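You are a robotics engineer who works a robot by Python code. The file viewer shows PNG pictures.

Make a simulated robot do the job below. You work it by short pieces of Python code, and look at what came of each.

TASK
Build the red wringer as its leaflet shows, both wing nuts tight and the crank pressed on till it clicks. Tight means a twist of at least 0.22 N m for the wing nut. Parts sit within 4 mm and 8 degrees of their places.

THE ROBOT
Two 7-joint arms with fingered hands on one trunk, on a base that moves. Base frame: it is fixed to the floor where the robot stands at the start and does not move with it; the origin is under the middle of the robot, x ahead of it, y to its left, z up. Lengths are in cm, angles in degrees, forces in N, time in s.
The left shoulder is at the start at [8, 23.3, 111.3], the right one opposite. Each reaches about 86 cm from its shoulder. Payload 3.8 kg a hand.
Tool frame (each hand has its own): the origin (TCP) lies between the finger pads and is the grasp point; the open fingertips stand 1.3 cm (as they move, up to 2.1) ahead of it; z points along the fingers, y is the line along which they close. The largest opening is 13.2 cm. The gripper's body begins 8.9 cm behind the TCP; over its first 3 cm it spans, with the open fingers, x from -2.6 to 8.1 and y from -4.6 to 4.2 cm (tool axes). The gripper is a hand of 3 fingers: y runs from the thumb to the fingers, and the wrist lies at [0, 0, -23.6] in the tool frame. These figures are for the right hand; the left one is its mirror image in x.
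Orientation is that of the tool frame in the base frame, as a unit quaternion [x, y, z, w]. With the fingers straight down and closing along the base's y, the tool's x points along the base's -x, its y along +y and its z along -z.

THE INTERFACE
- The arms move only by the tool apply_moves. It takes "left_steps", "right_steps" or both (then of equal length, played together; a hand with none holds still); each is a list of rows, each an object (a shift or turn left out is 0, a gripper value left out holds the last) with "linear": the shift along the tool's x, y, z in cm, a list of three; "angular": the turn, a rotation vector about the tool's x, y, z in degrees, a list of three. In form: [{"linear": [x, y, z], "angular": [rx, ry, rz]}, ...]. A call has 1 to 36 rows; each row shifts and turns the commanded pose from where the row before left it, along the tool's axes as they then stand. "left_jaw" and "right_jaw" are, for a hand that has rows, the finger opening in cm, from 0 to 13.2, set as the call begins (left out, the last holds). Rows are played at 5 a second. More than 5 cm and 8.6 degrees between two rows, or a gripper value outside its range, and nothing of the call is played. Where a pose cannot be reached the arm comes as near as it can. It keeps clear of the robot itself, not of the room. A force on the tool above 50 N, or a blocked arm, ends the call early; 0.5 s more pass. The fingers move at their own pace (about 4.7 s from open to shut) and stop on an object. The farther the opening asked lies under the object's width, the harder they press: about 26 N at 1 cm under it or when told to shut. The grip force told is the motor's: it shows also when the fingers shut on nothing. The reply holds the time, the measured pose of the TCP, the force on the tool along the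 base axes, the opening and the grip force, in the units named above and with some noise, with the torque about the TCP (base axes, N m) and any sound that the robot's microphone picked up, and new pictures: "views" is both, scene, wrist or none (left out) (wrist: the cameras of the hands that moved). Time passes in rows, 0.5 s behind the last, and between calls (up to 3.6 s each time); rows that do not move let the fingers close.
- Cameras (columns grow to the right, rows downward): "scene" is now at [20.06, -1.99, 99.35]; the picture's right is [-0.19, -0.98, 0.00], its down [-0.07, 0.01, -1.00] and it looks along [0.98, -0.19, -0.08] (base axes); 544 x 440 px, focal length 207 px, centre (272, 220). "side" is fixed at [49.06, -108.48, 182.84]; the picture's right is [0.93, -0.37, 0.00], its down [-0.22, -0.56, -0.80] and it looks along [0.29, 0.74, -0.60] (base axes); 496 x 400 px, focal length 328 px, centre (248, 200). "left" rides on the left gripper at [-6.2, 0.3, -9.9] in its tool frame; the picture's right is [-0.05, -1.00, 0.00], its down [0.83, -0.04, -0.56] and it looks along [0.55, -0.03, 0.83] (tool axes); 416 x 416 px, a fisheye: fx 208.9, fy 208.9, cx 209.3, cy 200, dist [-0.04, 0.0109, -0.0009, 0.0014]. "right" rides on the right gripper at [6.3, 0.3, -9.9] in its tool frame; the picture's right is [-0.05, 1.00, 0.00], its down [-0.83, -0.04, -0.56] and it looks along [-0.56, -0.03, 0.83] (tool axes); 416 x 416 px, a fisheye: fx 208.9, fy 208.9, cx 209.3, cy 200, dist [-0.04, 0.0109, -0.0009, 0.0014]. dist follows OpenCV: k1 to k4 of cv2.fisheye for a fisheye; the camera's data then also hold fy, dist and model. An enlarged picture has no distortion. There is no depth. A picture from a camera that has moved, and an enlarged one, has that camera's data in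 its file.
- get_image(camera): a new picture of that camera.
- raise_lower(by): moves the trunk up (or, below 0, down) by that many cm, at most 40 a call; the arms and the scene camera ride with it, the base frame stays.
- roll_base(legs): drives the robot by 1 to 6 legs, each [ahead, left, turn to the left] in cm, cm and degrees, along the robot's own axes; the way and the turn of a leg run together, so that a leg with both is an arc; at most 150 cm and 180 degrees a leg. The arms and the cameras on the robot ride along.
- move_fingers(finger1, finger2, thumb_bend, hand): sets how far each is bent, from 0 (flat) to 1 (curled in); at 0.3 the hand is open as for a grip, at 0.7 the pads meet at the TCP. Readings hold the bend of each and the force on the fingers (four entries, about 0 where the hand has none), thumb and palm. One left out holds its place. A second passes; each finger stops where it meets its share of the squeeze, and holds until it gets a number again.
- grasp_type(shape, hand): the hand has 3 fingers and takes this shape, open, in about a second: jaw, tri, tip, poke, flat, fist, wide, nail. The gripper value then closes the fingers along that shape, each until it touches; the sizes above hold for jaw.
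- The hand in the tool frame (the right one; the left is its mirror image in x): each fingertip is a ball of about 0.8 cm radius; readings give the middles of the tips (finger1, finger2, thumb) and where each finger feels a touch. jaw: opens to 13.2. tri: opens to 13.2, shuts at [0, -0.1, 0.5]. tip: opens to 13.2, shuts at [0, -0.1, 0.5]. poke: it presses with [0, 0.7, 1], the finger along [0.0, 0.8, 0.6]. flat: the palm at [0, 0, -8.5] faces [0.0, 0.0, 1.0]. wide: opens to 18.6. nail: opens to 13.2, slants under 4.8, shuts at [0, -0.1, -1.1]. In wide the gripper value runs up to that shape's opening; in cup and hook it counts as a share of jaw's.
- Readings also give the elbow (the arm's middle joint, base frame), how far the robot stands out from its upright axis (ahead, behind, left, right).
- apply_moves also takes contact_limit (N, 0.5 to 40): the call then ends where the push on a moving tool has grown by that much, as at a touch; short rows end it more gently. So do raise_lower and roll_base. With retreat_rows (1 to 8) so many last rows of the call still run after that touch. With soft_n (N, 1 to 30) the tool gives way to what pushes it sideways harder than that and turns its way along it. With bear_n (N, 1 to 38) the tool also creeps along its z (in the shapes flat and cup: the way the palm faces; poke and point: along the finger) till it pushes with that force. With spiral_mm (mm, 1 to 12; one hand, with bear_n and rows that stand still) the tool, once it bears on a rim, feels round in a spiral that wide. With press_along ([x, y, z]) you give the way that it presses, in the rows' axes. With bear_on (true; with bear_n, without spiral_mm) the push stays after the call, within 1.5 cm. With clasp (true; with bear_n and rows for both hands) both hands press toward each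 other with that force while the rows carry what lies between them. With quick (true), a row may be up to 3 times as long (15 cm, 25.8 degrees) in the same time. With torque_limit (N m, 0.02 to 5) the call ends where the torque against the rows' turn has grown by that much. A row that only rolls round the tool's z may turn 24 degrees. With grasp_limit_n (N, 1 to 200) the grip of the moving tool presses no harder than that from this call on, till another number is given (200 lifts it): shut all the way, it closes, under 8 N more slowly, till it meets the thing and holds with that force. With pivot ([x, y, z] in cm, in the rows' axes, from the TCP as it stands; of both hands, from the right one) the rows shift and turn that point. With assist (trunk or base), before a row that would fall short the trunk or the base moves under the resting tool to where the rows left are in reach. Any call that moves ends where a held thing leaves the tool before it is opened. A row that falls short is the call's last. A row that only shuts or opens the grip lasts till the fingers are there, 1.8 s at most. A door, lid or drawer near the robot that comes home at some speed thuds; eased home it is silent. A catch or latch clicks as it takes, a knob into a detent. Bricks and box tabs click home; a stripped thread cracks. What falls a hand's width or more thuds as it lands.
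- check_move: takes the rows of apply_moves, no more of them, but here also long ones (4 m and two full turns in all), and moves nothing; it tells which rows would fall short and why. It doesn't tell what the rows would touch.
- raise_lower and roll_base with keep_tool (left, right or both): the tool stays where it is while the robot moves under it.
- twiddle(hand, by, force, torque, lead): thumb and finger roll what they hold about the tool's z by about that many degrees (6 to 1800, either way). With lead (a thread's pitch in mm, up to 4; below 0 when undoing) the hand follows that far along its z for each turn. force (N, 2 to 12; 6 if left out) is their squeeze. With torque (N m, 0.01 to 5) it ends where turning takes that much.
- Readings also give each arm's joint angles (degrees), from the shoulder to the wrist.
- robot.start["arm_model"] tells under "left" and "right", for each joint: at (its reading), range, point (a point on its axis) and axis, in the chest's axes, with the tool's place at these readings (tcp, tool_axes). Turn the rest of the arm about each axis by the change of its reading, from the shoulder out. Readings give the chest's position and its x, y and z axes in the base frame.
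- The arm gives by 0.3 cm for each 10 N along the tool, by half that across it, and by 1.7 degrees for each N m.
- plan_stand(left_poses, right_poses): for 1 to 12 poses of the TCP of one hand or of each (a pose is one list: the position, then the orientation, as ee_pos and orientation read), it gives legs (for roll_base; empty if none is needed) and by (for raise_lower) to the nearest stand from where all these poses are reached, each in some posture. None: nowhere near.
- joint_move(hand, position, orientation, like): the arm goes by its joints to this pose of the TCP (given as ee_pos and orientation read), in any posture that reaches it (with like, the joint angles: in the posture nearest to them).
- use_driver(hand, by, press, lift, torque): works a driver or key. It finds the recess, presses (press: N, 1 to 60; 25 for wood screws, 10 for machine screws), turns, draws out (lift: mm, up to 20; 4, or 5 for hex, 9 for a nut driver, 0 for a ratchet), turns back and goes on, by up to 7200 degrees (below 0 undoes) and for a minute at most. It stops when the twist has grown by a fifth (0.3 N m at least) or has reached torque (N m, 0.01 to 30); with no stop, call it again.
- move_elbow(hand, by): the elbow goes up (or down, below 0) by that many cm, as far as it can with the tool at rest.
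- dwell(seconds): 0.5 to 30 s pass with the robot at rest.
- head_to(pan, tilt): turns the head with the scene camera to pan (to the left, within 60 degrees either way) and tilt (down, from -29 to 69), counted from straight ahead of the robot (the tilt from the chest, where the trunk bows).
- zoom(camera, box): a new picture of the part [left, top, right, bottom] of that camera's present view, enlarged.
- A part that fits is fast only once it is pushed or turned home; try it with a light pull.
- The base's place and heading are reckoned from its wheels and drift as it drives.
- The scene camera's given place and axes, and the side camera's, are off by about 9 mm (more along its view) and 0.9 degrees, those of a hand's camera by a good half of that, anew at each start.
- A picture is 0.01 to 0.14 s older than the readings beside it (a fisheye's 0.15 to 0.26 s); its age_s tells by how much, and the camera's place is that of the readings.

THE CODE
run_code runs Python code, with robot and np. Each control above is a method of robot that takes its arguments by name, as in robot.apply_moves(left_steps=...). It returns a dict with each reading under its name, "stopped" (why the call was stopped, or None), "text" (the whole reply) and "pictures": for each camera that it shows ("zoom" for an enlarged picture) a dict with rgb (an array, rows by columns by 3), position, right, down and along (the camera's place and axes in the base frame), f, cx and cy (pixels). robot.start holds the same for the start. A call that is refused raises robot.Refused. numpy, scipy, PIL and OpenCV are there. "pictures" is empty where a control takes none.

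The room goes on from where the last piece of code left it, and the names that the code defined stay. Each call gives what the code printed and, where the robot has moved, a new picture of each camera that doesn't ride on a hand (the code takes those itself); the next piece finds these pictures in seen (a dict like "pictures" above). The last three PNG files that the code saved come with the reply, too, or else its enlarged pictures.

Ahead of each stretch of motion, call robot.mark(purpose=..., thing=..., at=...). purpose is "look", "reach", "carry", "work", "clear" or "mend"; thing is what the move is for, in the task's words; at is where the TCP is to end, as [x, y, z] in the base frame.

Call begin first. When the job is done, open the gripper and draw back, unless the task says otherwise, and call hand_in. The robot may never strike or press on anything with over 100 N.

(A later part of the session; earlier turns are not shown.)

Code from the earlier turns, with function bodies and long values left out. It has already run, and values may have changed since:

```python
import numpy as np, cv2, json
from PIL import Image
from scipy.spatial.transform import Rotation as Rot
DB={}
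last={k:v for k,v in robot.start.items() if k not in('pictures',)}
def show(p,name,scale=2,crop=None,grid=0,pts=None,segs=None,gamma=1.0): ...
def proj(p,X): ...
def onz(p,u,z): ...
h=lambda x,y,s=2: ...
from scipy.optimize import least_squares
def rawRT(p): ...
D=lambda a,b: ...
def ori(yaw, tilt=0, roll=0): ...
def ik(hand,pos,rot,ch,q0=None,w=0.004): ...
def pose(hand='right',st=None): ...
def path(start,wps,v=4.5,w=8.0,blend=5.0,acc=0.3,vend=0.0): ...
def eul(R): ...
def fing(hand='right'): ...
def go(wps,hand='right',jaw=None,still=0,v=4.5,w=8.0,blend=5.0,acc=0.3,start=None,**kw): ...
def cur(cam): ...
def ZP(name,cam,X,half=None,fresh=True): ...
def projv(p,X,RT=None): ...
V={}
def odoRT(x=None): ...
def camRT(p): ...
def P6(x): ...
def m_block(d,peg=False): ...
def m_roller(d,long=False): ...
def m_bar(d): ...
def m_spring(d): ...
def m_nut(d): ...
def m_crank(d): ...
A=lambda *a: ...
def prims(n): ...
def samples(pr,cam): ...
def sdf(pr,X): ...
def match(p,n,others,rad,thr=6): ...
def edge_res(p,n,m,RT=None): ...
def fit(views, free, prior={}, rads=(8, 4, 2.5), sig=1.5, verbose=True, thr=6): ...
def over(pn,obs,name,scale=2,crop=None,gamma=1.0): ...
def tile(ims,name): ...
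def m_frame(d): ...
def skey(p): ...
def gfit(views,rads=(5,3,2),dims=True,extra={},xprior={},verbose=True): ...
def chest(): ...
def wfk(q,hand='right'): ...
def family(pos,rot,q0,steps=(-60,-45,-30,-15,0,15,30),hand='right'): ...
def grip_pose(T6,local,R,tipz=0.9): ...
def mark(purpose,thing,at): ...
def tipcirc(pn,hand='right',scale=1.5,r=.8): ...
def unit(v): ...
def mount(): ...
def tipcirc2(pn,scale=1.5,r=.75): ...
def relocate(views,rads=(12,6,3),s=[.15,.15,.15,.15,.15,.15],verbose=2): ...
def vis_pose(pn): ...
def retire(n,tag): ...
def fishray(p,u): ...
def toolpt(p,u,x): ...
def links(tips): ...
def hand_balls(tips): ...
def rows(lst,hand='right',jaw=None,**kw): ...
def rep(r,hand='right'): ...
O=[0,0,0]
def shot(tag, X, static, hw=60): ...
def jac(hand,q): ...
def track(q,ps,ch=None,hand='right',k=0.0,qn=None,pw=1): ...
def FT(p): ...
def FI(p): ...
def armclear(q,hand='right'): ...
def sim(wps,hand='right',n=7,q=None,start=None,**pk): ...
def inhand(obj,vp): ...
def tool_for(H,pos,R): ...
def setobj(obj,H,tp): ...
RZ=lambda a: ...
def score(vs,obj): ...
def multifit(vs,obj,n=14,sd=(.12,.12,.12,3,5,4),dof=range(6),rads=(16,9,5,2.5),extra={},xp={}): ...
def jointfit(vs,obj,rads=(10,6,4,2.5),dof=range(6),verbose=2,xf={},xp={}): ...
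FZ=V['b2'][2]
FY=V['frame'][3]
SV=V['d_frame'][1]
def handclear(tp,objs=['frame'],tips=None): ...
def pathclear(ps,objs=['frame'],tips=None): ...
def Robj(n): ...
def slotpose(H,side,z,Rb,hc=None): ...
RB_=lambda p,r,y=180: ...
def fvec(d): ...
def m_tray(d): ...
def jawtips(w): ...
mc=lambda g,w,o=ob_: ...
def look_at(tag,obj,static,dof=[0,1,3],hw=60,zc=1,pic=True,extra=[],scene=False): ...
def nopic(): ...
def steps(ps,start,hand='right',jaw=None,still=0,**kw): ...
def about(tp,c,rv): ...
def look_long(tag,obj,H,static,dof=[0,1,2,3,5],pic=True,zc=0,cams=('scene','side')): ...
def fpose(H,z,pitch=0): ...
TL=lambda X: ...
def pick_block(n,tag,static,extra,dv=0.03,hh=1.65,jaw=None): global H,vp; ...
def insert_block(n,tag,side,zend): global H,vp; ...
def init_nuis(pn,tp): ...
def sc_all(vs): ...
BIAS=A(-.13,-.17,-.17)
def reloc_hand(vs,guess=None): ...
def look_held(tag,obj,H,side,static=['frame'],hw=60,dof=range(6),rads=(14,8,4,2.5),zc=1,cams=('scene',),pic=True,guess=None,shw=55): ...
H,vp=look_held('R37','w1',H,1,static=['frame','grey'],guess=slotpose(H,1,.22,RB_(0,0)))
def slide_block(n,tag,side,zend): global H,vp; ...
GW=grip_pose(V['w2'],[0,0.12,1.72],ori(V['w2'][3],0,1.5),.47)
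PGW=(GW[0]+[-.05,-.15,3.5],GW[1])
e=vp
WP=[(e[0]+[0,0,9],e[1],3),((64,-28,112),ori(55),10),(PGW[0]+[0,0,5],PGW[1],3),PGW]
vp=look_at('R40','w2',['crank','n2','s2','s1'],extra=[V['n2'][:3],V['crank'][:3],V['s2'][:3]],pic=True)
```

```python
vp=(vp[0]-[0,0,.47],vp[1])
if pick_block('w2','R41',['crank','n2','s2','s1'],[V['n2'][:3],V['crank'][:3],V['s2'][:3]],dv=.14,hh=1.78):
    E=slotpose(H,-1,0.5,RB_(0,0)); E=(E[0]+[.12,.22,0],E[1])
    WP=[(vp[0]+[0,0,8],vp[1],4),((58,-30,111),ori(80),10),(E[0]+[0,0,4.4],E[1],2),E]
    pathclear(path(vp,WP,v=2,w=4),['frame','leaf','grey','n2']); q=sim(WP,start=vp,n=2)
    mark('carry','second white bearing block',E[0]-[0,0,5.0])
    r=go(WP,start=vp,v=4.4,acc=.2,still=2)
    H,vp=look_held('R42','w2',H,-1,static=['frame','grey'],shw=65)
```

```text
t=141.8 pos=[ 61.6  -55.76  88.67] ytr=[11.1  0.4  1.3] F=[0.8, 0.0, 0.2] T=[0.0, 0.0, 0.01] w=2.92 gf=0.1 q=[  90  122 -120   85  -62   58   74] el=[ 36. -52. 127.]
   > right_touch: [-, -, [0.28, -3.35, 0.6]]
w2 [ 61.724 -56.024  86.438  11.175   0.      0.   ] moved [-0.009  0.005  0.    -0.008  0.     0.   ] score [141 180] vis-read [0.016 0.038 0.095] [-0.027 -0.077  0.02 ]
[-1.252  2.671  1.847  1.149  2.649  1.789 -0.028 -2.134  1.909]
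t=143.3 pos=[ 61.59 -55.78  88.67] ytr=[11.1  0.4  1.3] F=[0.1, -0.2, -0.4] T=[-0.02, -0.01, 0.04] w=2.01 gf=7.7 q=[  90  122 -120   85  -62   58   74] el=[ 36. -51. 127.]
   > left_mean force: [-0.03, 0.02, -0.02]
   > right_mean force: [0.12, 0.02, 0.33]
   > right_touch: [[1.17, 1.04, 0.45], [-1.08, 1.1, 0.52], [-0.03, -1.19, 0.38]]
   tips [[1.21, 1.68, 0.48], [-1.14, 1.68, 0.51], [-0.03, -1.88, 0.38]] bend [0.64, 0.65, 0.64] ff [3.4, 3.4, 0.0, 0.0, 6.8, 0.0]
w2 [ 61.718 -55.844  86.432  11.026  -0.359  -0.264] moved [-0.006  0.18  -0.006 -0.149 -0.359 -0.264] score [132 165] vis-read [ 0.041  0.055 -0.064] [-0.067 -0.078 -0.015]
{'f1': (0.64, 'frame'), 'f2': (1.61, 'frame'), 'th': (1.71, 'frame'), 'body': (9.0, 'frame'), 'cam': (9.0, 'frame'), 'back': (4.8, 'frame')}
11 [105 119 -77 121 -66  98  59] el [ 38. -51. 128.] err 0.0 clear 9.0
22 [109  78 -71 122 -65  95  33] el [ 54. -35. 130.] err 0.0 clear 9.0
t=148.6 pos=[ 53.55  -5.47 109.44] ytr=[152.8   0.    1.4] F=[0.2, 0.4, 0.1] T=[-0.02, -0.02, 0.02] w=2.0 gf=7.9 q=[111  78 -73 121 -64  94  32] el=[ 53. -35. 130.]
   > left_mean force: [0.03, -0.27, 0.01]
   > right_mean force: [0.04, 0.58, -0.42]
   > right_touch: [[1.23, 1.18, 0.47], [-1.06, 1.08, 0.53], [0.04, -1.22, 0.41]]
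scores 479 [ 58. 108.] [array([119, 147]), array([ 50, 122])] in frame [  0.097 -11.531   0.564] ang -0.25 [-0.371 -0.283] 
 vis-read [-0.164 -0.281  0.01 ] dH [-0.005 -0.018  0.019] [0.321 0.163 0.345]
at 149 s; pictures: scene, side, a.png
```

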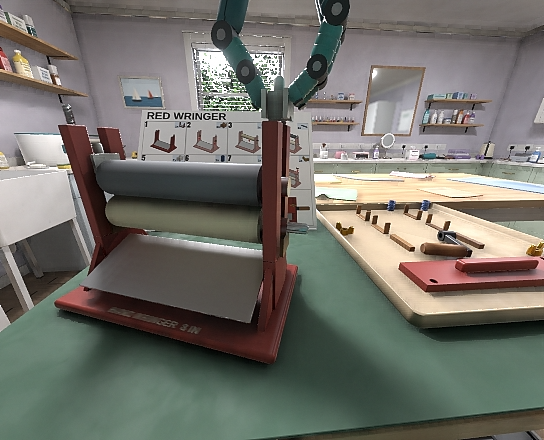

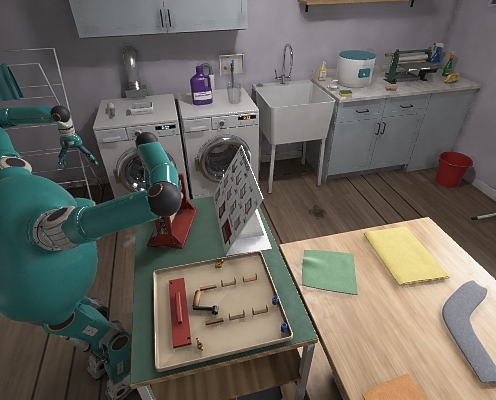

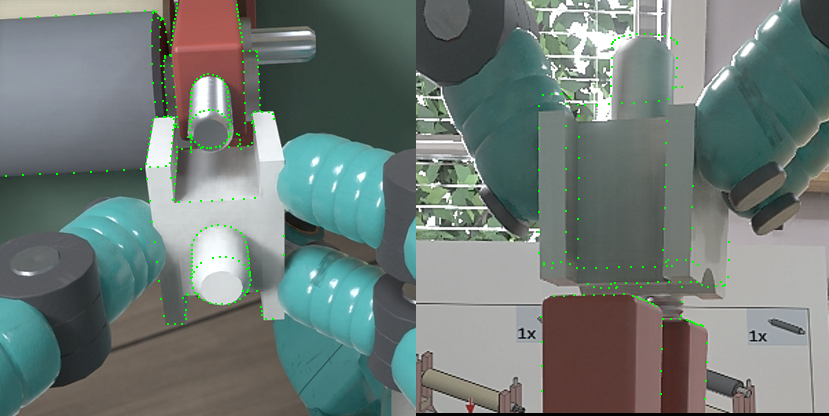

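```python
vp=(vp[0]-[0,0,.18],vp[1]); g=slotpose(H,-1,.22,RB_(0,0))
r=steps([g],vp,still=1)
H,vp=look_held('R43','w2',H,-1,static=['frame','grey'],shw=65,guess=g)
d=FI(V['w2'][:3])-[0,-SV,0]; sc=score({'R43scene':['w2','-frame']},'w2')
if np.abs(d[:2]).max()<.12 and sc[0]>.55*sc[1]: slide_block('w2','R44',-1,-4.55)
```

```text
t=149.1 pos=[ 53.36  -5.37 109.32] ytr=[152.8   0.1   2. ] F=[-0.3, -0.1, -0.8] T=[0.0, 0.01, -0.02] w=2.0 gf=8.2 q=[111  78 -74 121 -64  95  32] el=[ 54. -34. 130.]
   > right_touch: [[1.16, 1.09, 0.53], [-1.09, 0.99, 0.45], [-0.06, -1.18, 0.41]]
scores 442 [ 59. 117.] [array([ 86, 148]), array([ 79, 113])] in frame [  0.013 -11.482   0.282] ang -0.49 [ 0.066 -0.291] 
 vis-read [ 0.016 -0.333 -0.032] dH [-0.061 -0.019  0.119] [0.126 0.208 0.173]
t=152.1 pos=[ 53.35  -5.35 104.44] ytr=[153.3  -0.    2.6] F=[0.2, -0.3, -0.5] T=[0.0, 0.03, 0.02] w=2.0 gf=7.8 q=[105  77 -76 124 -70  90  33] el=[ 54. -34. 128.]
   > right_touch: [[1.09, 0.99, 0.5], [-1.12, 1.04, 0.48], [0.03, -1.21, 0.42]]
scores 372 [ 88. 148.] [array([35, 46]), array([34, 45])] in frame [ -0.098 -11.47   -4.48 ] ang 0.55 [0.092 0.465] 
 vis-read [-0.096 -0.21  -0.005] dH [ 0.057  0.042 -0.09 ] [-0.286 -0.12  -0.43 ]
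at 152 s; pictures: scene, side, a.png
```

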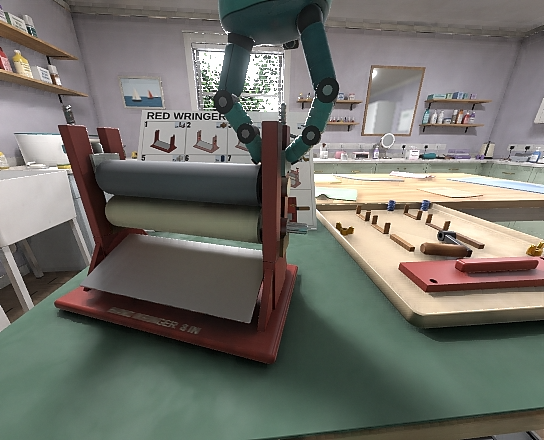

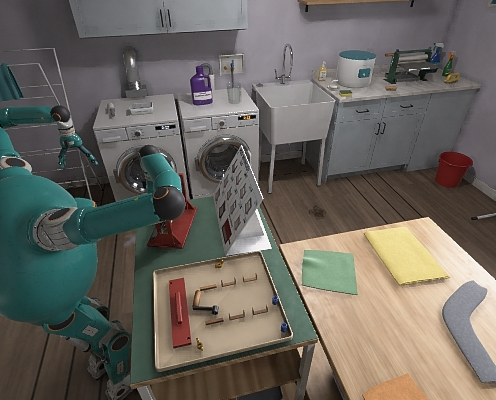

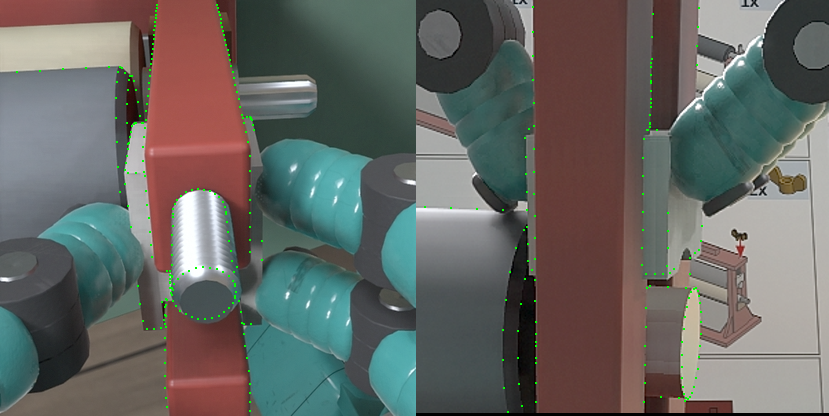

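```python
print(TL(V['s1'][:3]),TL(V['s2'][:3]))
p=DB['S3']; print([TL(onz(p,h(*u),FZ+1.7))[0] for u in[(682,160),(745,330),(835,570)]])
def vtips(d): return [[1.2,d/2-.08,.48],[-1.2,d/2-.08,.48],[0,-d/2-.08,.38]]
def spring_grip(n,yaw,tilt,hh,roll=2):
    R=ori(yaw,tilt,roll); return V[n][:3]+[0,0,hh]-R.apply([0,.19,.45]),R
for n,yaw,tilt,hh in(('s1',10,0,2.52),('s2',8,7,2.45),('s2',8,10,2.42)):
    g=spring_grip(n,yaw,tilt,hh); q,e,el=ik('right',g[0],g[1],chest(),[72,82,-84,32,-65,79,89]); print(n,np.round(q),round(e,2),{k:v for k,v in handclear(g,['tray','junk'],vtips(3.6)).items() if k in('f1','f2','th')})
    print((g[0]+g[1].apply(vtips(2.7))-V[n][:3]).ravel())
tile([show(ZP('tmp','scene',V['s1'][:3]+[0,0,1.5]),None,3,(200,150,344,290)),show(DB['R41x2'],None,2,(100,100,316,316))],'a.png')
```

```text
[ -1.383 -23.258   0.002] [ -1.797 -33.632   0.002]
[np.float64(0.01912711192059716), np.float64(-0.026683498195119143), np.float64(-0.05861735300898068)]
s1 [ 72.  74. -83.  16. -63.  83.  62.] 0.07 {'f1': (1.75, 'tray'), 'f2': (0.25, 'tray'), 'th': (0.25, 'tray')}
[-1.369  0.856  2.528  0.994  1.272  2.528  0.282 -1.597  2.533]
s2 [ 62.  80. -83.  12. -50.  76.  50.] 0.85 {'f1': (1.53, 'tray'), 'f2': (0.56, 'tray'), 'th': (0.6, 'tray')}
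[-1.327  0.91   2.312  1.033  1.231  2.604  0.217 -1.607  2.463]
s2 [ 60.  81. -80.  13. -49.  75.  50.] 0.28 {'f1': (1.44, 'tray'), 'f2': (0.59, 'tray'), 'th': (0.59, 'tray')}
[-1.316  0.913  2.22   1.026  1.228  2.636  0.214 -1.607  2.432]
at 152 s; pictures: a.png
```

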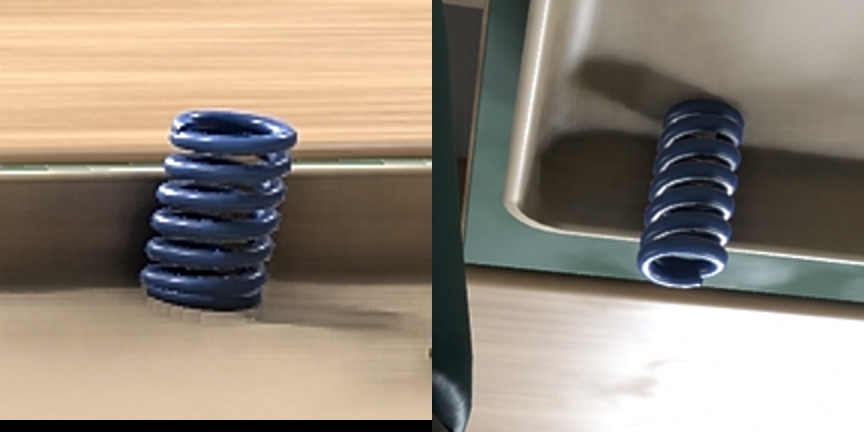

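```python
GS=spring_grip('s1',4,6.5,2.45,1); PGS=(GS[0]+[-.15,-.1,2.3],GS[1]); e=vp
WP=[(e[0]+[0,0,9],e[1],3),((66,-26,110),ori(75),10),(PGS[0]+[-1,.5,5],PGS[1],3),PGS]
pathclear(path(e,WP,v=2,w=4),['frame','leaf','grey','s1'],jawtips(2.9)); q=sim(WP,start=e,n=2)
mark('clear','second white bearing block',WP[0][0])
r=rows([O],jaw=2.9)
mark('reach','spring',GS[0])
r=go(WP,start=e,v=4.4,acc=.2,still=3)
V['w2']=A(*FT([0,-SV,-5.26]),FY,0,0)
ZP('C45','scene',V['w2'][:3]+[0,0,1]);ZP('S45','side',V['w2'][:3]+[0,0,1]); fit({'C45':['w2','-frame','-grey']},{'w2':[1,2]}); print(FI(V['w2'][:3]),score({'C45':['w2','-frame','-grey']},'w2'))
ZP('R45','right',V['s1'][:3]+[0,0,2],55); g=pose(); g=(g[0]+[-.14,-.03,-.08],g[1]); init_nuis('R45',g); old=V['s1'].copy()
multifit({'R45':['s1']},'s1',n=6,dof=[0,1],rads=(12,6,3)); print(V['s1']-old)
tile([over('R45',['s1'],None,1),over('C45',['w2','frame'],None,1)],'a.png')
```

```text
{'f1': (0.8, 'frame'), 'f2': (0.82, 'frame'), 'th': (0.79, 'grey'), 'body': (5.18, 'frame'), 'cam': (5.42, 'frame'), 'back': (4.8, 'frame')}
11 [105 104 -80 107 -70  96  61] el [ 45. -46. 129.] err 0.0 clear 9.0
23 [ 79  90 -96  46 -57  68  79] el [ 51. -43. 122.] err 0.0 clear 9.0
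t=153.1 pos=[ 53.35  -5.35 104.47] ytr=[153.3  -0.1   2.6] F=[-0.7, -1.6, -0.4] T=[0.0, -0.03, 0.04] w=2.7 gf=0.1 q=[105  77 -76 124 -70  90  33] el=[ 54. -34. 128.]
   > left_mean force: [0.01, 0.0, 0.12]
   > right_mean force: [-0.11, -0.28, 0.18]
   > right_touch: [-, -, [-0.07, -2.59, 1.48]]
t=159.0 pos=[ 82.02 -47.87  92.06] ytr=[4.4 6.6 0.9] F=[-0.7, 1.1, 0.2] T=[0.02, 0.0, 0.03] w=2.81 gf=0.1 q=[ 78  90 -95  45 -58  69  79] el=[ 50. -43. 122.]
   > left_mean force: [0.07, -0.08, 0.16]
   > right_mean force: [-0.01, 0.11, 0.09]
edges 74 median px 0.52
  w2 [ 53.316  -5.542 101.431 -27.477   0.      0.   ] +- [0.   0.01]
[  0.014 -11.517  -5.26 ] (np.float64(54.54282990983306), 75)
score 47 of 85 [ 81.838 -47.901  86.439   0.      0.      0.   ]
[-0.173 -0.064  0.     0.     0.     0.   ]
at 159 s; pictures: scene, side, a.png
```

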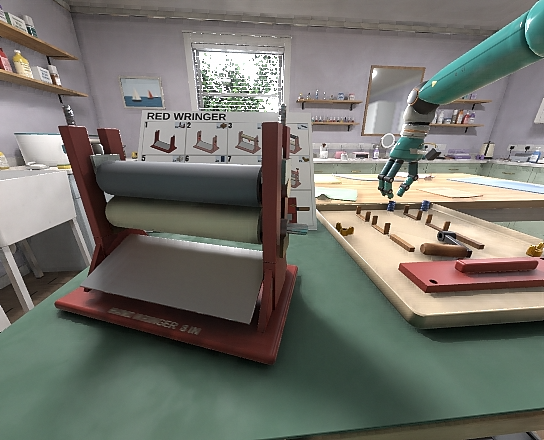

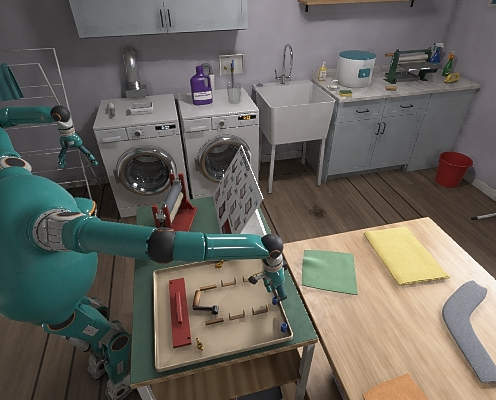

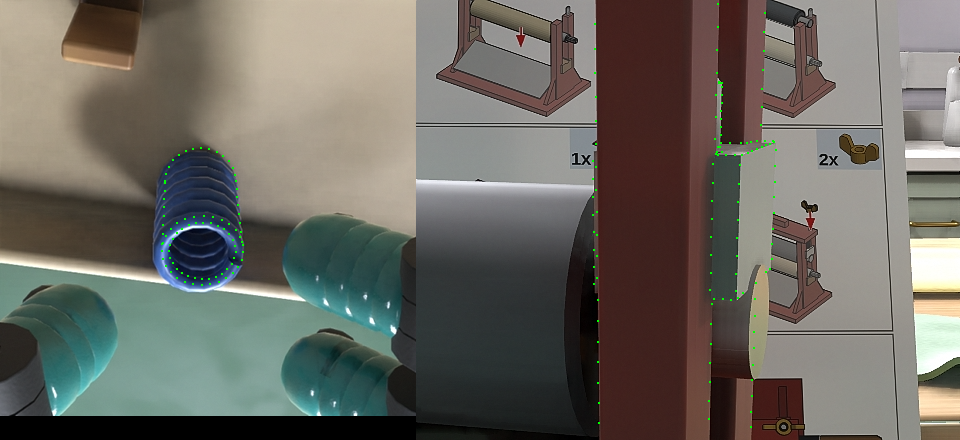

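```python
DIRS=np.array([[np.cos(a),np.sin(a)] for a in np.linspace(0,2*np.pi,32,endpoint=False)])
V['d_coil']=A(.73,.14,3.0)
def blue(p,X):
    im=np.asarray(p['rgb'],np.float32); im=cv2.resize(cv2.GaussianBlur(im,(0,0),.6),None,fx=3,fy=3,interpolation=cv2.INTER_LINEAR)
    m=((im[...,2]-im[...,1])/(im[...,2]+25)>.15)&((im[...,2]-im[...,0])/(im[...,2]+25)>.2)
    yy,xx=np.nonzero(m); u=(np.stack([xx,yy],1)+.5)/3; c=proj(p,X); R,t=camRT(p); return u[np.linalg.norm(u-c,axis=1)<2.6*p['f']/((X-t)@R[:,2])]
def coil_support(p,x):
    rc,rw,Hh=V['d_coil']; Ro,to=P6(x); R,t=camRT(p); an=np.linspace(0,2*np.pi,48,endpoint=False)
    C=np.concatenate([np.stack([rc*np.cos(an),rc*np.sin(an),np.full(48,z)],1) for z in(rw,Hh-rw)])@Ro.T+to
    v=unit(to-t); a=unit(np.cross(v,R[:,1])); b=np.cross(v,a); X=(C[:,None]+rw*(DIRS[::2,:1]*a+DIRS[::2,1:]*b)[None]).reshape(-1,3)
    s=projv(p,X)@DIRS.T; return s.max(0),X[s.argmax(0)]
def hidden(p,X,others):
    R,t=camRT(p); d=t-X; D=np.linalg.norm(d,axis=1); d/=D[:,None]; ok=np.ones(len(X),bool)
    Q=X[:,None]+d[:,None]*np.minimum(np.arange(.05,25,.15)[None],D[:,None])[...,None]
    for o in others: R2,t2=P6(V[o]); ok&=sdf(prims(o),(Q-t2)@R2).min(1)>.08
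    hb=hand_balls(p['state']['right_fingertips']); tp=HANDP; c=tp[0]+tp[1].apply(hb[:,:3]); rel=c[None]-X[:,None]; al=np.clip(np.einsum('ijk,ik->ij',rel,d),0,D[:,None])
    return ~(ok&((np.linalg.norm(rel-al[...,None]*d[:,None],axis=2)-hb[:,3]+.1).min(1)>0))
def coilfit(pns,n,dof=[0,1],dims=False,others=[],sg=(.3,.3,.3,1,4,4)):
    x0=V[n].copy(); d0=V['d_coil'].copy(); obs=[]
    for pn in pns:
        p=DB[pn]; u=blue(p,V[n][:3]+[0,0,1.5]); ok=~hidden(p,coil_support(p,x0)[1],others); obs.append((p,(u@DIRS.T).max(0),ok))
    def f(z):
        x=x0.copy(); x[dof]=z[:len(dof)]
        if dims: V['d_coil']=z[len(dof):]
        return np.concatenate([(coil_support(p,x)[0]-s)[ok] for p,s,ok in obs]+[(x-x0)/sg])
    s=least_squares(f,np.concatenate([x0[dof],d0 if dims else []]),loss='soft_l1',diff_step=None); s=least_squares(f,s.x,loss='cauchy'); r=f(s.x); V[n]=x0.copy(); V[n][dof]=s.x[:len(dof)]
    print('coil',V[n],'moved',(V[n]-x0)[dof],'used',[int(o[2].sum()) for o in obs],'res med/max',np.round([np.median(abs(r[:-6])),abs(r[:-6]).max()],1),V['d_coil'] if dims else '')
def coilpic(pn,n,scale=1,crop=None): return show(DB[pn],None,scale,crop,segs=(lambda X:[(X[i],X[(i+1)%32]) for i in range(32)])(coil_support(DB[pn],V[n])[1]),gamma=.8)
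HANDP=(A(0,0,500),g[1]); V['s1']=old.copy(); DB['C45s']=DB['tmp']
coilfit(['S3','C45s','R1d'],'s1',[0,1],True); coilfit(['S3','R41x2','R40x2','R1d'],'s2',[0,1],True)
HANDP=g; coilfit(['R45'],'s1',[0,1],True); coilpic('R45','s1',2,(110,120,300,310)).save('a.png')
```

```text
coil [ 82.135 -47.934  86.439   0.      0.      0.   ] moved [ 0.124 -0.097] used [32, 32, 32] res med/max [ 0.7 16.5] [0.611 0.278 2.981]
coil [ 80.293 -58.128  86.439   0.      0.      0.   ] moved [ 0.141 -0.077] used [32, 32, 32, 32] res med/max [0.4 2.3] [0.76  0.12  2.868]
coil [ 82.043 -47.991  86.439   0.      0.      0.   ] moved [-0.092 -0.058] used [32] res med/max [0.4 3.1] [ 0.918 -0.     2.752]
at 159 s; pictures: a.png
```

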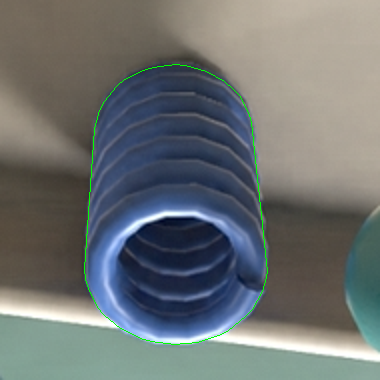

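```python
V['d_coil']=A(.755,.14,2.93); S1W=A(82.135,-47.934,86.439)
coilfit(['R45'],'s1',[0,1]); vp=(g[0]+(S1W-V['s1'][:3]),g[1]); V['s1'][:3]=S1W
GS=spring_grip('s1',4,6.5,2.42,1)
r=go([(GS[0]+[0,0,1.3],GS[1],.5),GS],start=vp,jaw=2.0,v=.6,acc=.4,still=2,contact_limit=3); fing()
def look_spring(tag,n,tp,dof=[0,1],others=[],hw=55):
    global HANDP
    ZP(tag,'right',V[n][:3]+[0,0,2],hw); init_nuis(tag,tp); HANDP=tp; coilfit([tag],n,dof,others=others)
    R,t=P6(V[n]); print('tips on spring',((tp[0]+tp[1].apply(last['right_fingertips'])-t)@R).ravel())
look_spring('R46','s1',GS); ZP('C46','scene',V['s1'][:3]+[0,0,2])
tile([coilpic('R46','s1'),coilpic('C46','s1',2.5,(190,137,354,303))],'a.png')
```

```text
coil [ 81.97  -47.998  86.439   0.      0.      0.   ] moved [-0.073 -0.006] used [32] res med/max [0.7 3. ] 
t=161.0 pos=[ 82.05 -48.21  89.36] ytr=[3.8 6.9 0.8] F=[-0.5, -0.6, 2.0] T=[0.06, -0.03, 0.01] w=1.99 gf=0.0 q=[ 75  87 -95  43 -56  66  78] el=[ 51. -43. 120.]
   > left_mean force: [0.12, -0.05, -0.43]
   > right_mean force: [-0.68, 0.25, 1.63]
   > right_touch: [-, [-1.34, 1.54, 1.4], -]
   tips [[1.23, 1.79, 0.53], [-1.26, 1.8, 0.53], [-0.04, -1.92, 0.38]] bend [0.64, 0.64, 0.64] ff [0.0, 2.6, 0.1, 0.0, 0.1, 0.0]
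coil [ 82.126 -47.877  86.439   0.      0.      0.   ] moved [-0.009  0.057] used [32] res med/max [ 1.3 25. ] 
tips on spring [-1.313  1.458  2.229  1.155  1.636  2.511  0.188 -2.16   2.457]
at 161 s; pictures: scene, side, a.png
```

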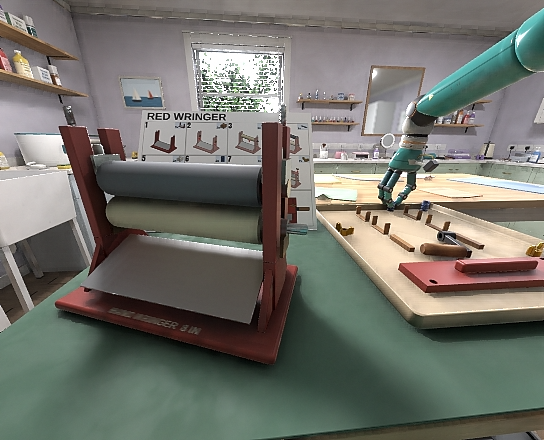

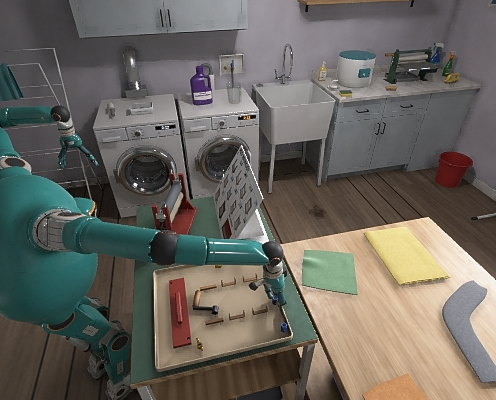

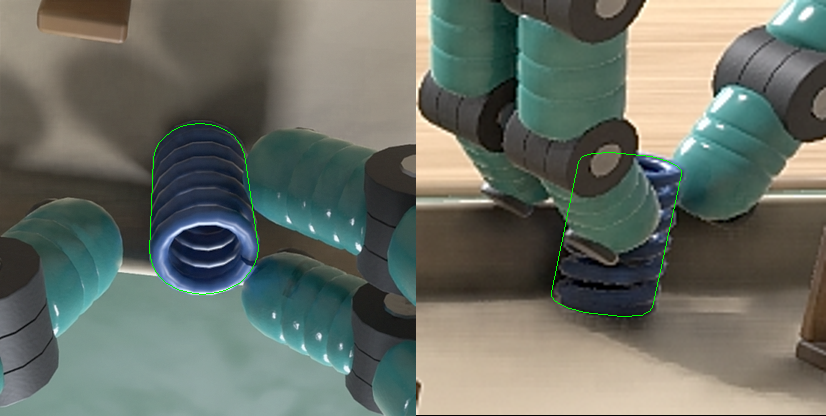

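```python
e=(GS[0]+[0,.03,.08],GS[1]); r=steps([e],GS,jaw=0,grasp_limit_n=5,still=4); fing()
def blue(p,X):
    im=np.asarray(p['rgb'],np.float32); im=cv2.resize(cv2.GaussianBlur(im,(0,0),.6),None,fx=3,fy=3,interpolation=cv2.INTER_LINEAR); R_,G_,B_=im[...,0],im[...,1],im[...,2]
    m=((B_-G_)/(B_+25)>.15)&((B_-R_)/(B_+25)>.2)&((G_-R_)<.5*(B_-R_)); m=cv2.morphologyEx(m.astype(np.uint8),cv2.MORPH_OPEN,np.ones((7,7),np.uint8))
    yy,xx=np.nonzero(m); u=(np.stack([xx,yy],1)+.5)/3; c=proj(p,X); R,t=camRT(p); return u[np.linalg.norm(u-c,axis=1)<2.6*p['f']/((X-t)@R[:,2])]
look_spring('R47','s1',e,[0,1,4,5]); ZP('C47','scene',V['s1'][:3]+[0,0,2])
tile([coilpic('R47','s1'),coilpic('C47','s1',2.5,(190,137,354,303))],'a.png')
```

```text
t=162.8 pos=[ 82.03 -48.21  89.39] ytr=[3.8 6.9 0.8] F=[-0.1, -0.1, 0.6] T=[0.0, 0.02, 0.01] w=0.85 gf=5.2 q=[ 75  88 -95  43 -56  66  78] el=[ 51. -42. 120.]
   > left_mean force: [-0.12, 0.08, -0.11]
   > right_mean force: [-0.08, 0.33, 0.72]
   > right_touch: [[0.72, 0.83, 0.58], [-0.79, 0.94, 0.54], [0.04, -0.56, 0.34]]
   tips [[1.21, 1.2, 0.64], [-1.19, 1.35, 0.49], [-0.01, -1.3, 0.44]] bend [0.68, 0.67, 0.67] ff [2.7, 2.9, 0.0, 0.1, 4.6, 0.1]
coil [ 82.287 -47.974  86.439   0.      0.762  -1.736] moved [ 0.161 -0.096  0.762 -1.736] used [22] res med/max [0.3 2.4] 
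tips on spring [-1.43   0.934  2.202  0.916  1.227  2.666 -0.072 -1.491  2.44 ]
at 163 s; pictures: scene, side, a.png
```

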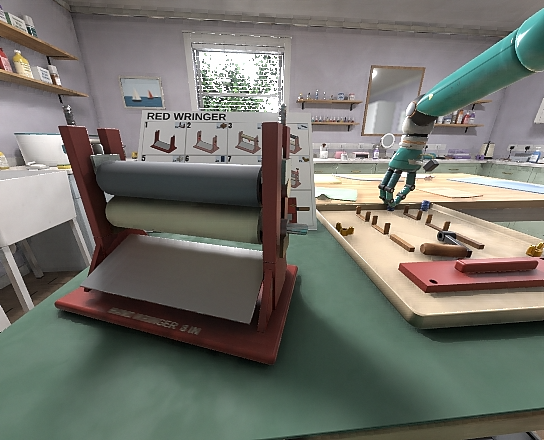

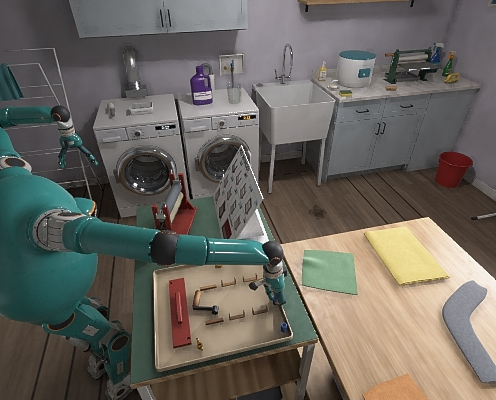

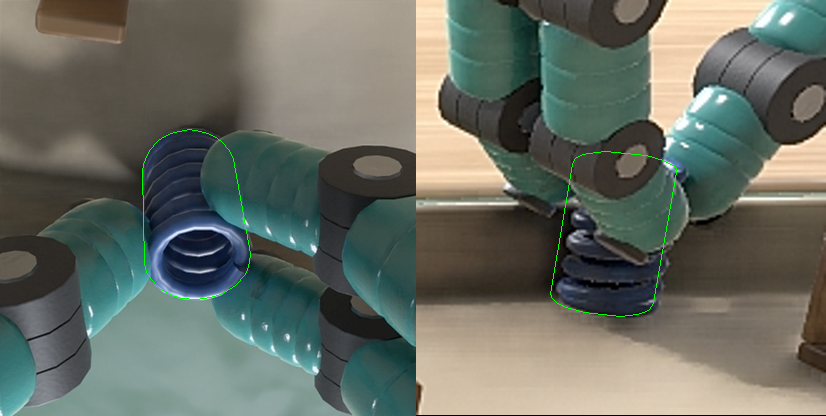

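```python
def carry_spring(n,tag,e,side,mid):
    global H,vp,E
    H=inhand(n,e); yaw=FY+180-eul(e[1])[0]
    mark('carry','spring',tool_for(H,FT([0,side*SV,-1.9]),RZ(yaw))[0])
    e2=(e[0]+[-.05,0,1.5],e[1]); r=go([e2],start=e,v=.7,acc=.4); fing()
    if min(np.array(last['right_finger forces'])[[0,1,4]])<1.2 or last['right_grip_width']<.55: print('NOT OK'); return False
    E=tool_for(H,FT([0,side*SV,0.6]),RZ(yaw)); E=(E[0]+[.05,.2,0],E[1])
    WP=[(e2[0]+[-.5,.3,6],e2[1],3),mid,(E[0]+[0,0,4],E[1],2),E]
    pathclear(path(e2,WP,v=2,w=4),['frame','leaf','grey']); q=sim(WP,start=e2,n=1)
    r=go(WP,start=e2,v=4.2,acc=.18,still=3); fing(); return True
def look_spring_at(tag,n,side,guess=None):
    global H,vp,HANDP
    static=['frame','grey','w1','w2']; setobj(n,H,guess or pose()); X=V[n][:3]+[0,0,1.3]
    ZP(tag,'right',X,60); ZP(tag+'w','right',FT([0,side*SV,-5]),110,False); ZP(tag+'o','right',FT([0,-side*SV,-5]),50,False); ZP(tag+'c','scene',X,55); ZP(tag+'s','side',X)
    print('frame score',round(reloc_hand({tag+k:static+['-'+n] for k in('','w','o')},guess))); vp=vis_pose(tag); HANDP=vp; setobj(n,H,vp); print('vis-read',vp[0]-pose()[0])
    relocate({tag+'c':['frame','-'+n]},(5,3),.03,0)
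    coilfit([tag,tag+'c'],n,[0,1,2,4,5],others=['frame']); H=inhand(n,vp); R,t=P6(V[n]); print('bottom',FI(t)-[0,side*SV,0],'top',FI(t+R[:,2]*2.93)-[0,side*SV,0])
    tile([coilpic(tag,n),coilpic(tag+'c',n,1.38,(122,70,422,370)),coilpic(tag+'s',n,3,(188,131,308,269))],'a.png')
if carry_spring('s1','R48',e,1,((68,-22,112),ori(70,4),10)): look_spring_at('R48','s1',1)
```

```text
t=164.0 pos=[ 82.17 -48.24  90.93] ytr=[3.8 6.9 0.8] F=[-0.2, -0.3, 0.1] T=[0.0, 0.03, 0.01] w=0.84 gf=4.7 q=[ 77  89 -95  44 -57  68  79] el=[ 51. -43. 121.]
   > right_touch: [[0.73, 0.81, 0.63], [-0.67, 0.84, 0.41], [0.01, -0.58, 0.41]]
   tips [[1.21, 1.2, 0.64], [-1.19, 1.35, 0.49], [-0.01, -1.3, 0.44]] bend [0.68, 0.67, 0.67] ff [2.5, 2.3, 0.1, 0.0, 4.3, 0.1]
{'f1': (2.01, 'frame'), 'f2': (0.95, 'frame'), 'th': (1.87, 'frame'), 'body': (9.0, 'frame'), 'cam': (9.0, 'frame'), 'back': (4.8, 'frame')}
22 [113  37 -76  57 -69 101  11] el [ 55. -12. 128.] err 0.0 clear 9.0
t=169.9 pos=[ 64.43  15.19 109.99] ytr=[152.5   7.2   2.7] F=[0.0, 0.3, -0.2] T=[0.0, 0.01, 0.0] w=0.77 gf=5.4 q=[112  36 -75  56 -70 101  10] el=[ 55. -12. 128.]
   > left_mean force: [0.0, -0.11, -0.23]
   > right_mean force: [0.26, 0.36, -0.34]
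   > right_touch: [[0.73, 0.75, 0.71], [-0.72, 0.73, 0.42], [-0.07, -0.56, 0.39]]
   tips [[1.2, 1.08, 0.53], [-1.17, 1.23, 0.52], [-0.01, -1.3, 0.44]] bend [0.68, 0.67, 0.68] ff [2.4, 2.1, 0.1, 0.0, 3.9, 0.0]
frame score 627
vis-read [-0.127 -0.285 -0.11 ]
coil [ 64.118  14.742 107.149 148.421  -1.037   2.183] moved [ 0.128 -0.1    0.205 -0.953  2.221] used [20, 16] res med/max [0.5 4.3] 
bottom [ 0.239 -0.028  0.458] top [0.3   0.08  3.385]
at 170 s; pictures: scene, side, a.png
```

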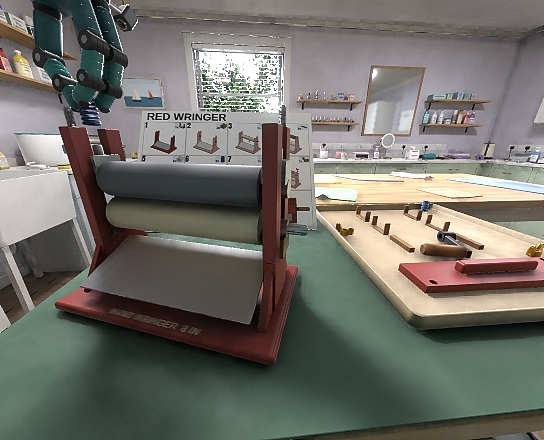

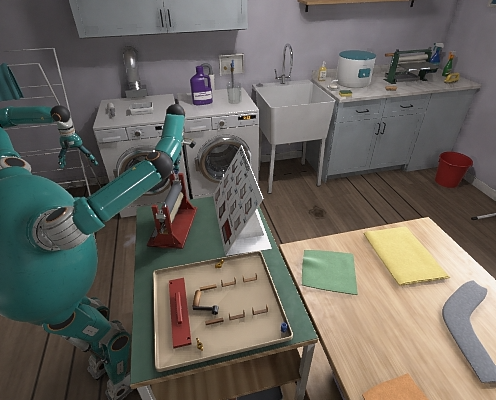

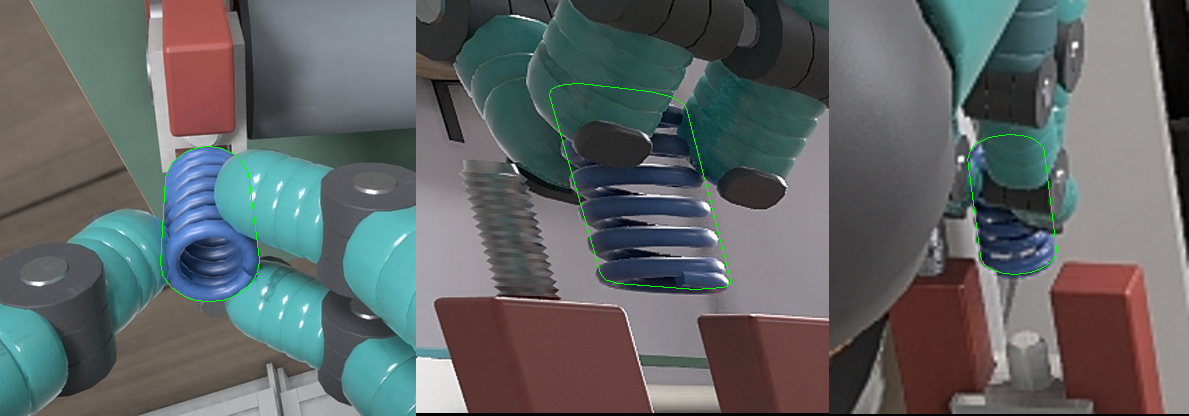

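```python
def spring_pose(n,w,z,dy=0): return tool_for(H,A(*V[w][:2],V['frame'][2]+z),RZ(V[n][3]+dy))
for dy in(-8,-4,0,4): print(dy,[{k:v for k,v in handclear(spring_pose('s1','w1',z,dy)).items() if k in('f1','f2','th')} for z in(-.9,-1.7)])
ps=[spring_pose('s1','w1',z,d) for z,d in((.3,-2),(0,-4),(-.4,-4),(-.8,-4),(-1.15,-4),(-1.4,-4),(-1.55,-4))]
r=steps(ps,vp,still=2,contact_limit=2.5); fing()
look_spring_at('R49','s1',1,ps[-1]); print('peg',FI(V['w1'][:3])-[0,SV,-3.4])
```

```text
-8 [{'f1': 0.53, 'f2': 0.09, 'th': 1.03}, {'f1': -0.12, 'f2': -0.03, 'th': 0.51}]
-4 [{'f1': 0.5, 'f2': 0.2, 'th': 1.09}, {'f1': -0.18, 'f2': 0.01, 'th': 0.58}]
0 [{'f1': 0.47, 'f2': 0.31, 'th': 1.14}, {'f1': -0.24, 'f2': 0.06, 'th': 0.65}]
4 [{'f1': 0.44, 'f2': 0.43, 'th': 1.1}, {'f1': -0.29, 'f2': 0.12, 'th': 0.6}]
t=171.9 pos=[ 64.3   15.09 108.04] ytr=[148.2   6.    0.5] F=[0.1, 0.5, -0.3] T=[-0.01, 0.0, -0.02] w=0.77 gf=5.0 q=[111  40 -78  65 -71  95  18] el=[ 56. -14. 127.]
   > left_mean force: [-0.14, 0.0, -0.08]
   > right_mean force: [-0.13, 0.23, -0.53]
   > right_touch: [[0.69, 0.73, 0.66], [-0.65, 0.8, 0.49], [0.02, -0.59, 0.39]]
   tips [[1.2, 1.08, 0.53], [-1.17, 1.23, 0.52], [-0.01, -1.3, 0.44]] bend [0.68, 0.67, 0.68] ff [2.4, 2.1, 0.0, 0.0, 3.9, 0.0]
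frame score 573
vis-read [-0.168 -0.326 -0.202]
coil [ 63.97   14.702 104.961 144.264   1.002   0.373] moved [-0.072  0.026 -0.138  0.985  0.533] used [13, 10] res med/max [0.3 1.7] 
bottom [ 0.126 -0.131 -1.73 ] top [ 0.078 -0.105  1.199]
peg [ 0.039 -0.072 -1.857]
at 172 s; pictures: scene, side, a.png
```

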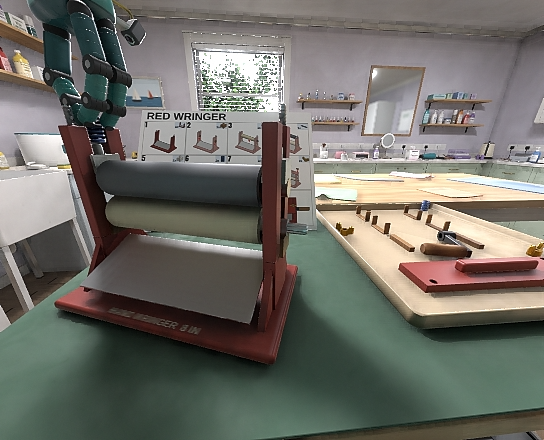

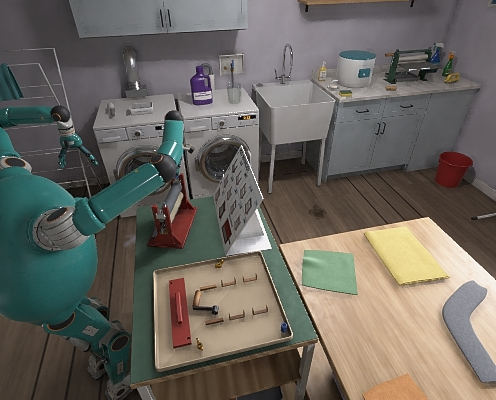

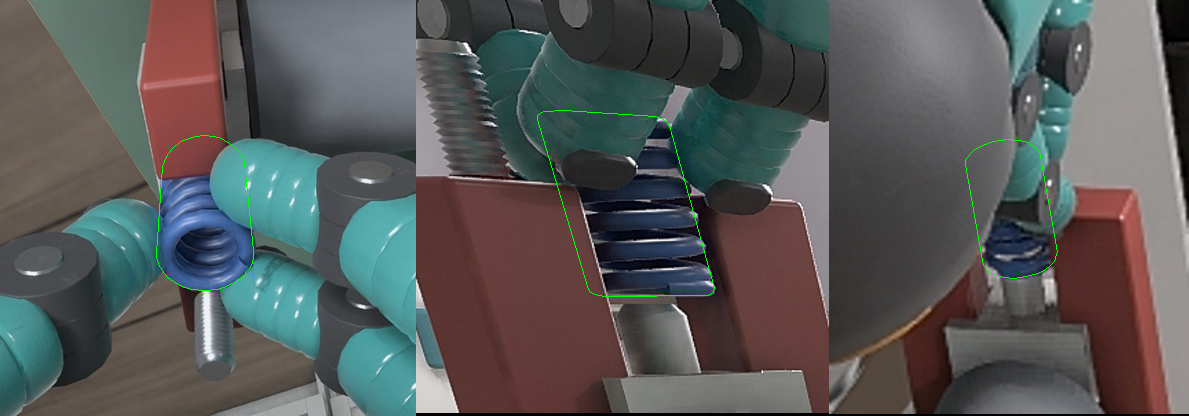

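```python
ps=[(vp[0]+fvec([-.06,.03,-d]),vp[1]) for d in(.08,.18,.28,.36)]
r=steps(ps,vp,still=1,contact_limit=2.5); fing()
ZP('C50','scene',V['s1'][:3]+[0,0,.5],46); ZP('R50','right',V['s1'][:3]+[0,0,1.5],55); tile([show(DB['R50'],None,1),show(DB['C50'],None,1.38,(122,70,422,370),gamma=.7)],'a.png')
```

```text
t=173.2 pos=[ 64.18  15.11 107.74] ytr=[148.2   5.9   0.6] F=[0.0, -0.4, 1.3] T=[-0.02, 0.01, 0.0] w=0.8 gf=4.6 q=[111  40 -78  65 -71  95  18] el=[ 56. -14. 127.]
   > right_touch: [[0.9, 0.71, 0.61], [-0.68, 0.78, 0.43], [0.02, -0.61, 0.39]]
   tips [[1.2, 1.08, 0.53], [-1.17, 1.23, 0.52], [-0.01, -1.3, 0.44]] bend [0.68, 0.67, 0.68] ff [3.9, 2.1, 0.0, 0.0, 4.0, 0.0]
at 173 s; pictures: scene, side, a.png
```

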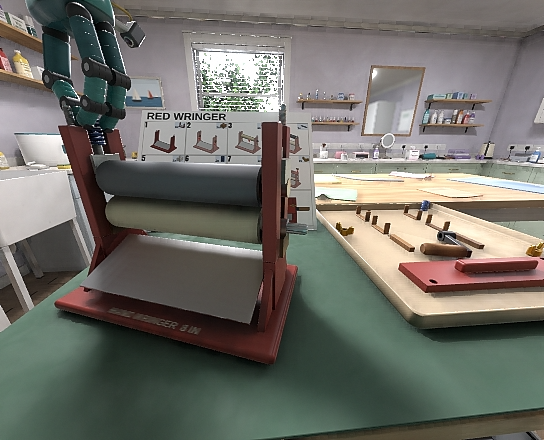

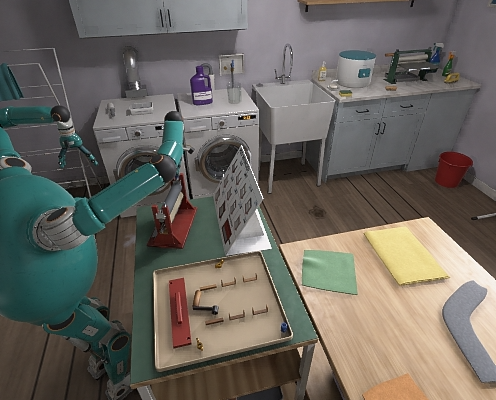

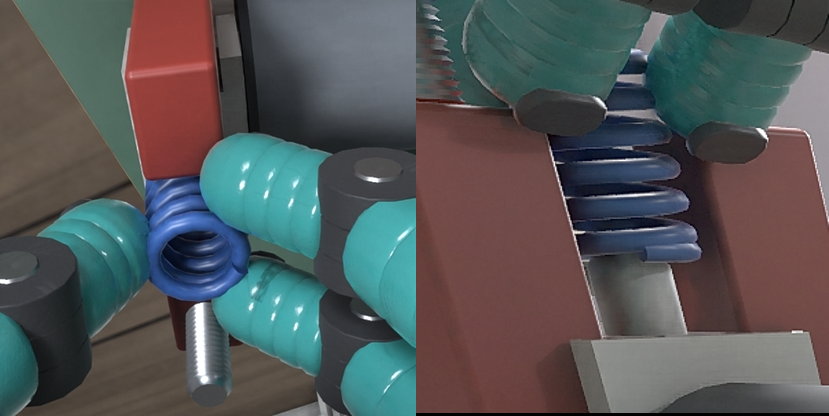

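```python
e=ps[-1]
GS=spring_grip('s2',-20,11,2.42,0); PGS=(GS[0]+[-.2,-.1,2.3],GS[1])
WP=[(e[0]+[0,0,5.5],e[1],2.5),((68,-26,111),ori(60,6),10),(PGS[0]+[-2,1.5,5],PGS[1],3),PGS]
pathclear(path(e,WP,v=2,w=4),['frame','leaf','grey','s2'],jawtips(2.3)); q=sim(WP+[GS],start=e,n=2)
mark('clear','spring',WP[0][0])
r=rows([O],jaw=2.3)
ZP('C51','scene',V['s1'][:3]+[0,0,.2],46); HANDP=e; V['s1']=A(*V['w1'][:2],V['w1'][2]+2.2,0,0,0); coilfit(['C51'],'s1',[2],others=['frame']); print(FI(V['s1'][:3]))
coilpic('C51','s1',1.3,(122,70,422,370)).save('a.png')
if FI(V['s1'][:3])[2]<-2.85 and q[3]>15:
    mark('reach','second spring',GS[0])
    r=go(WP,start=e,v=4.4,acc=.2,still=3)
    g=pose(); g=(g[0]+[0,0,-.08],g[1]); S2W=V['s2'][:3].copy(); look_spring('R52','s2',g); tile([Image.open('a.png'),coilpic('R52','s2')],'a.png')
```

```text
{'f1': (0.74, 'frame'), 'f2': (0.76, 'frame'), 'th': (1.16, 'frame'), 'body': (8.44, 'frame'), 'cam': (9.0, 'frame'), 'back': (4.8, 'frame')}
12 [106 104 -82 101 -69  92  75] el [ 45. -46. 129.] err 0.0 clear 9.0
25 [  72   90 -105   36  -44   60   88] el [ 50. -44. 120.] err 0.0 clear 9.0
t=174.6 pos=[ 64.19  15.13 107.7 ] ytr=[148.2   6.    0.5] F=[-1.6, -0.2, 0.9] T=[-0.02, 0.0, 0.02] w=2.32 gf=0.0 q=[111  40 -78  65 -71  95  18] el=[ 56. -14. 127.]
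   > left_mean force: [-0.15, 0.03, 0.26]
   > right_mean force: [-0.2, -0.07, 0.34]
coil [ 63.92   14.794 103.668   0.      0.      0.   ] moved [0.033] used [16] res med/max [1.8 6.4] 
[ 0.039 11.418 -3.024]
t=180.8 pos=[ 80.22 -58.27  92.14] ytr=[-19.7  11.3  -0.5] F=[0.2, 1.2, -0.3] T=[-0.02, -0.01, 0.01] w=2.36 gf=0.1 q=[  75   93 -103   38  -50   63   90] el=[ 49. -45. 122.]
   > left_mean force: [0.21, 0.2, 0.29]
   > right_mean force: [0.07, -0.27, -0.06]
coil [ 80.425 -58.139  86.439   0.      0.      0.   ] moved [ 0.132 -0.011] used [32] res med/max [0.3 1.7] 
tips on spring [-0.618  2.007  4.884  1.624  1.241  5.376 -0.732 -2.038  5.26 ]
at 181 s; pictures: scene, side, a.png
```

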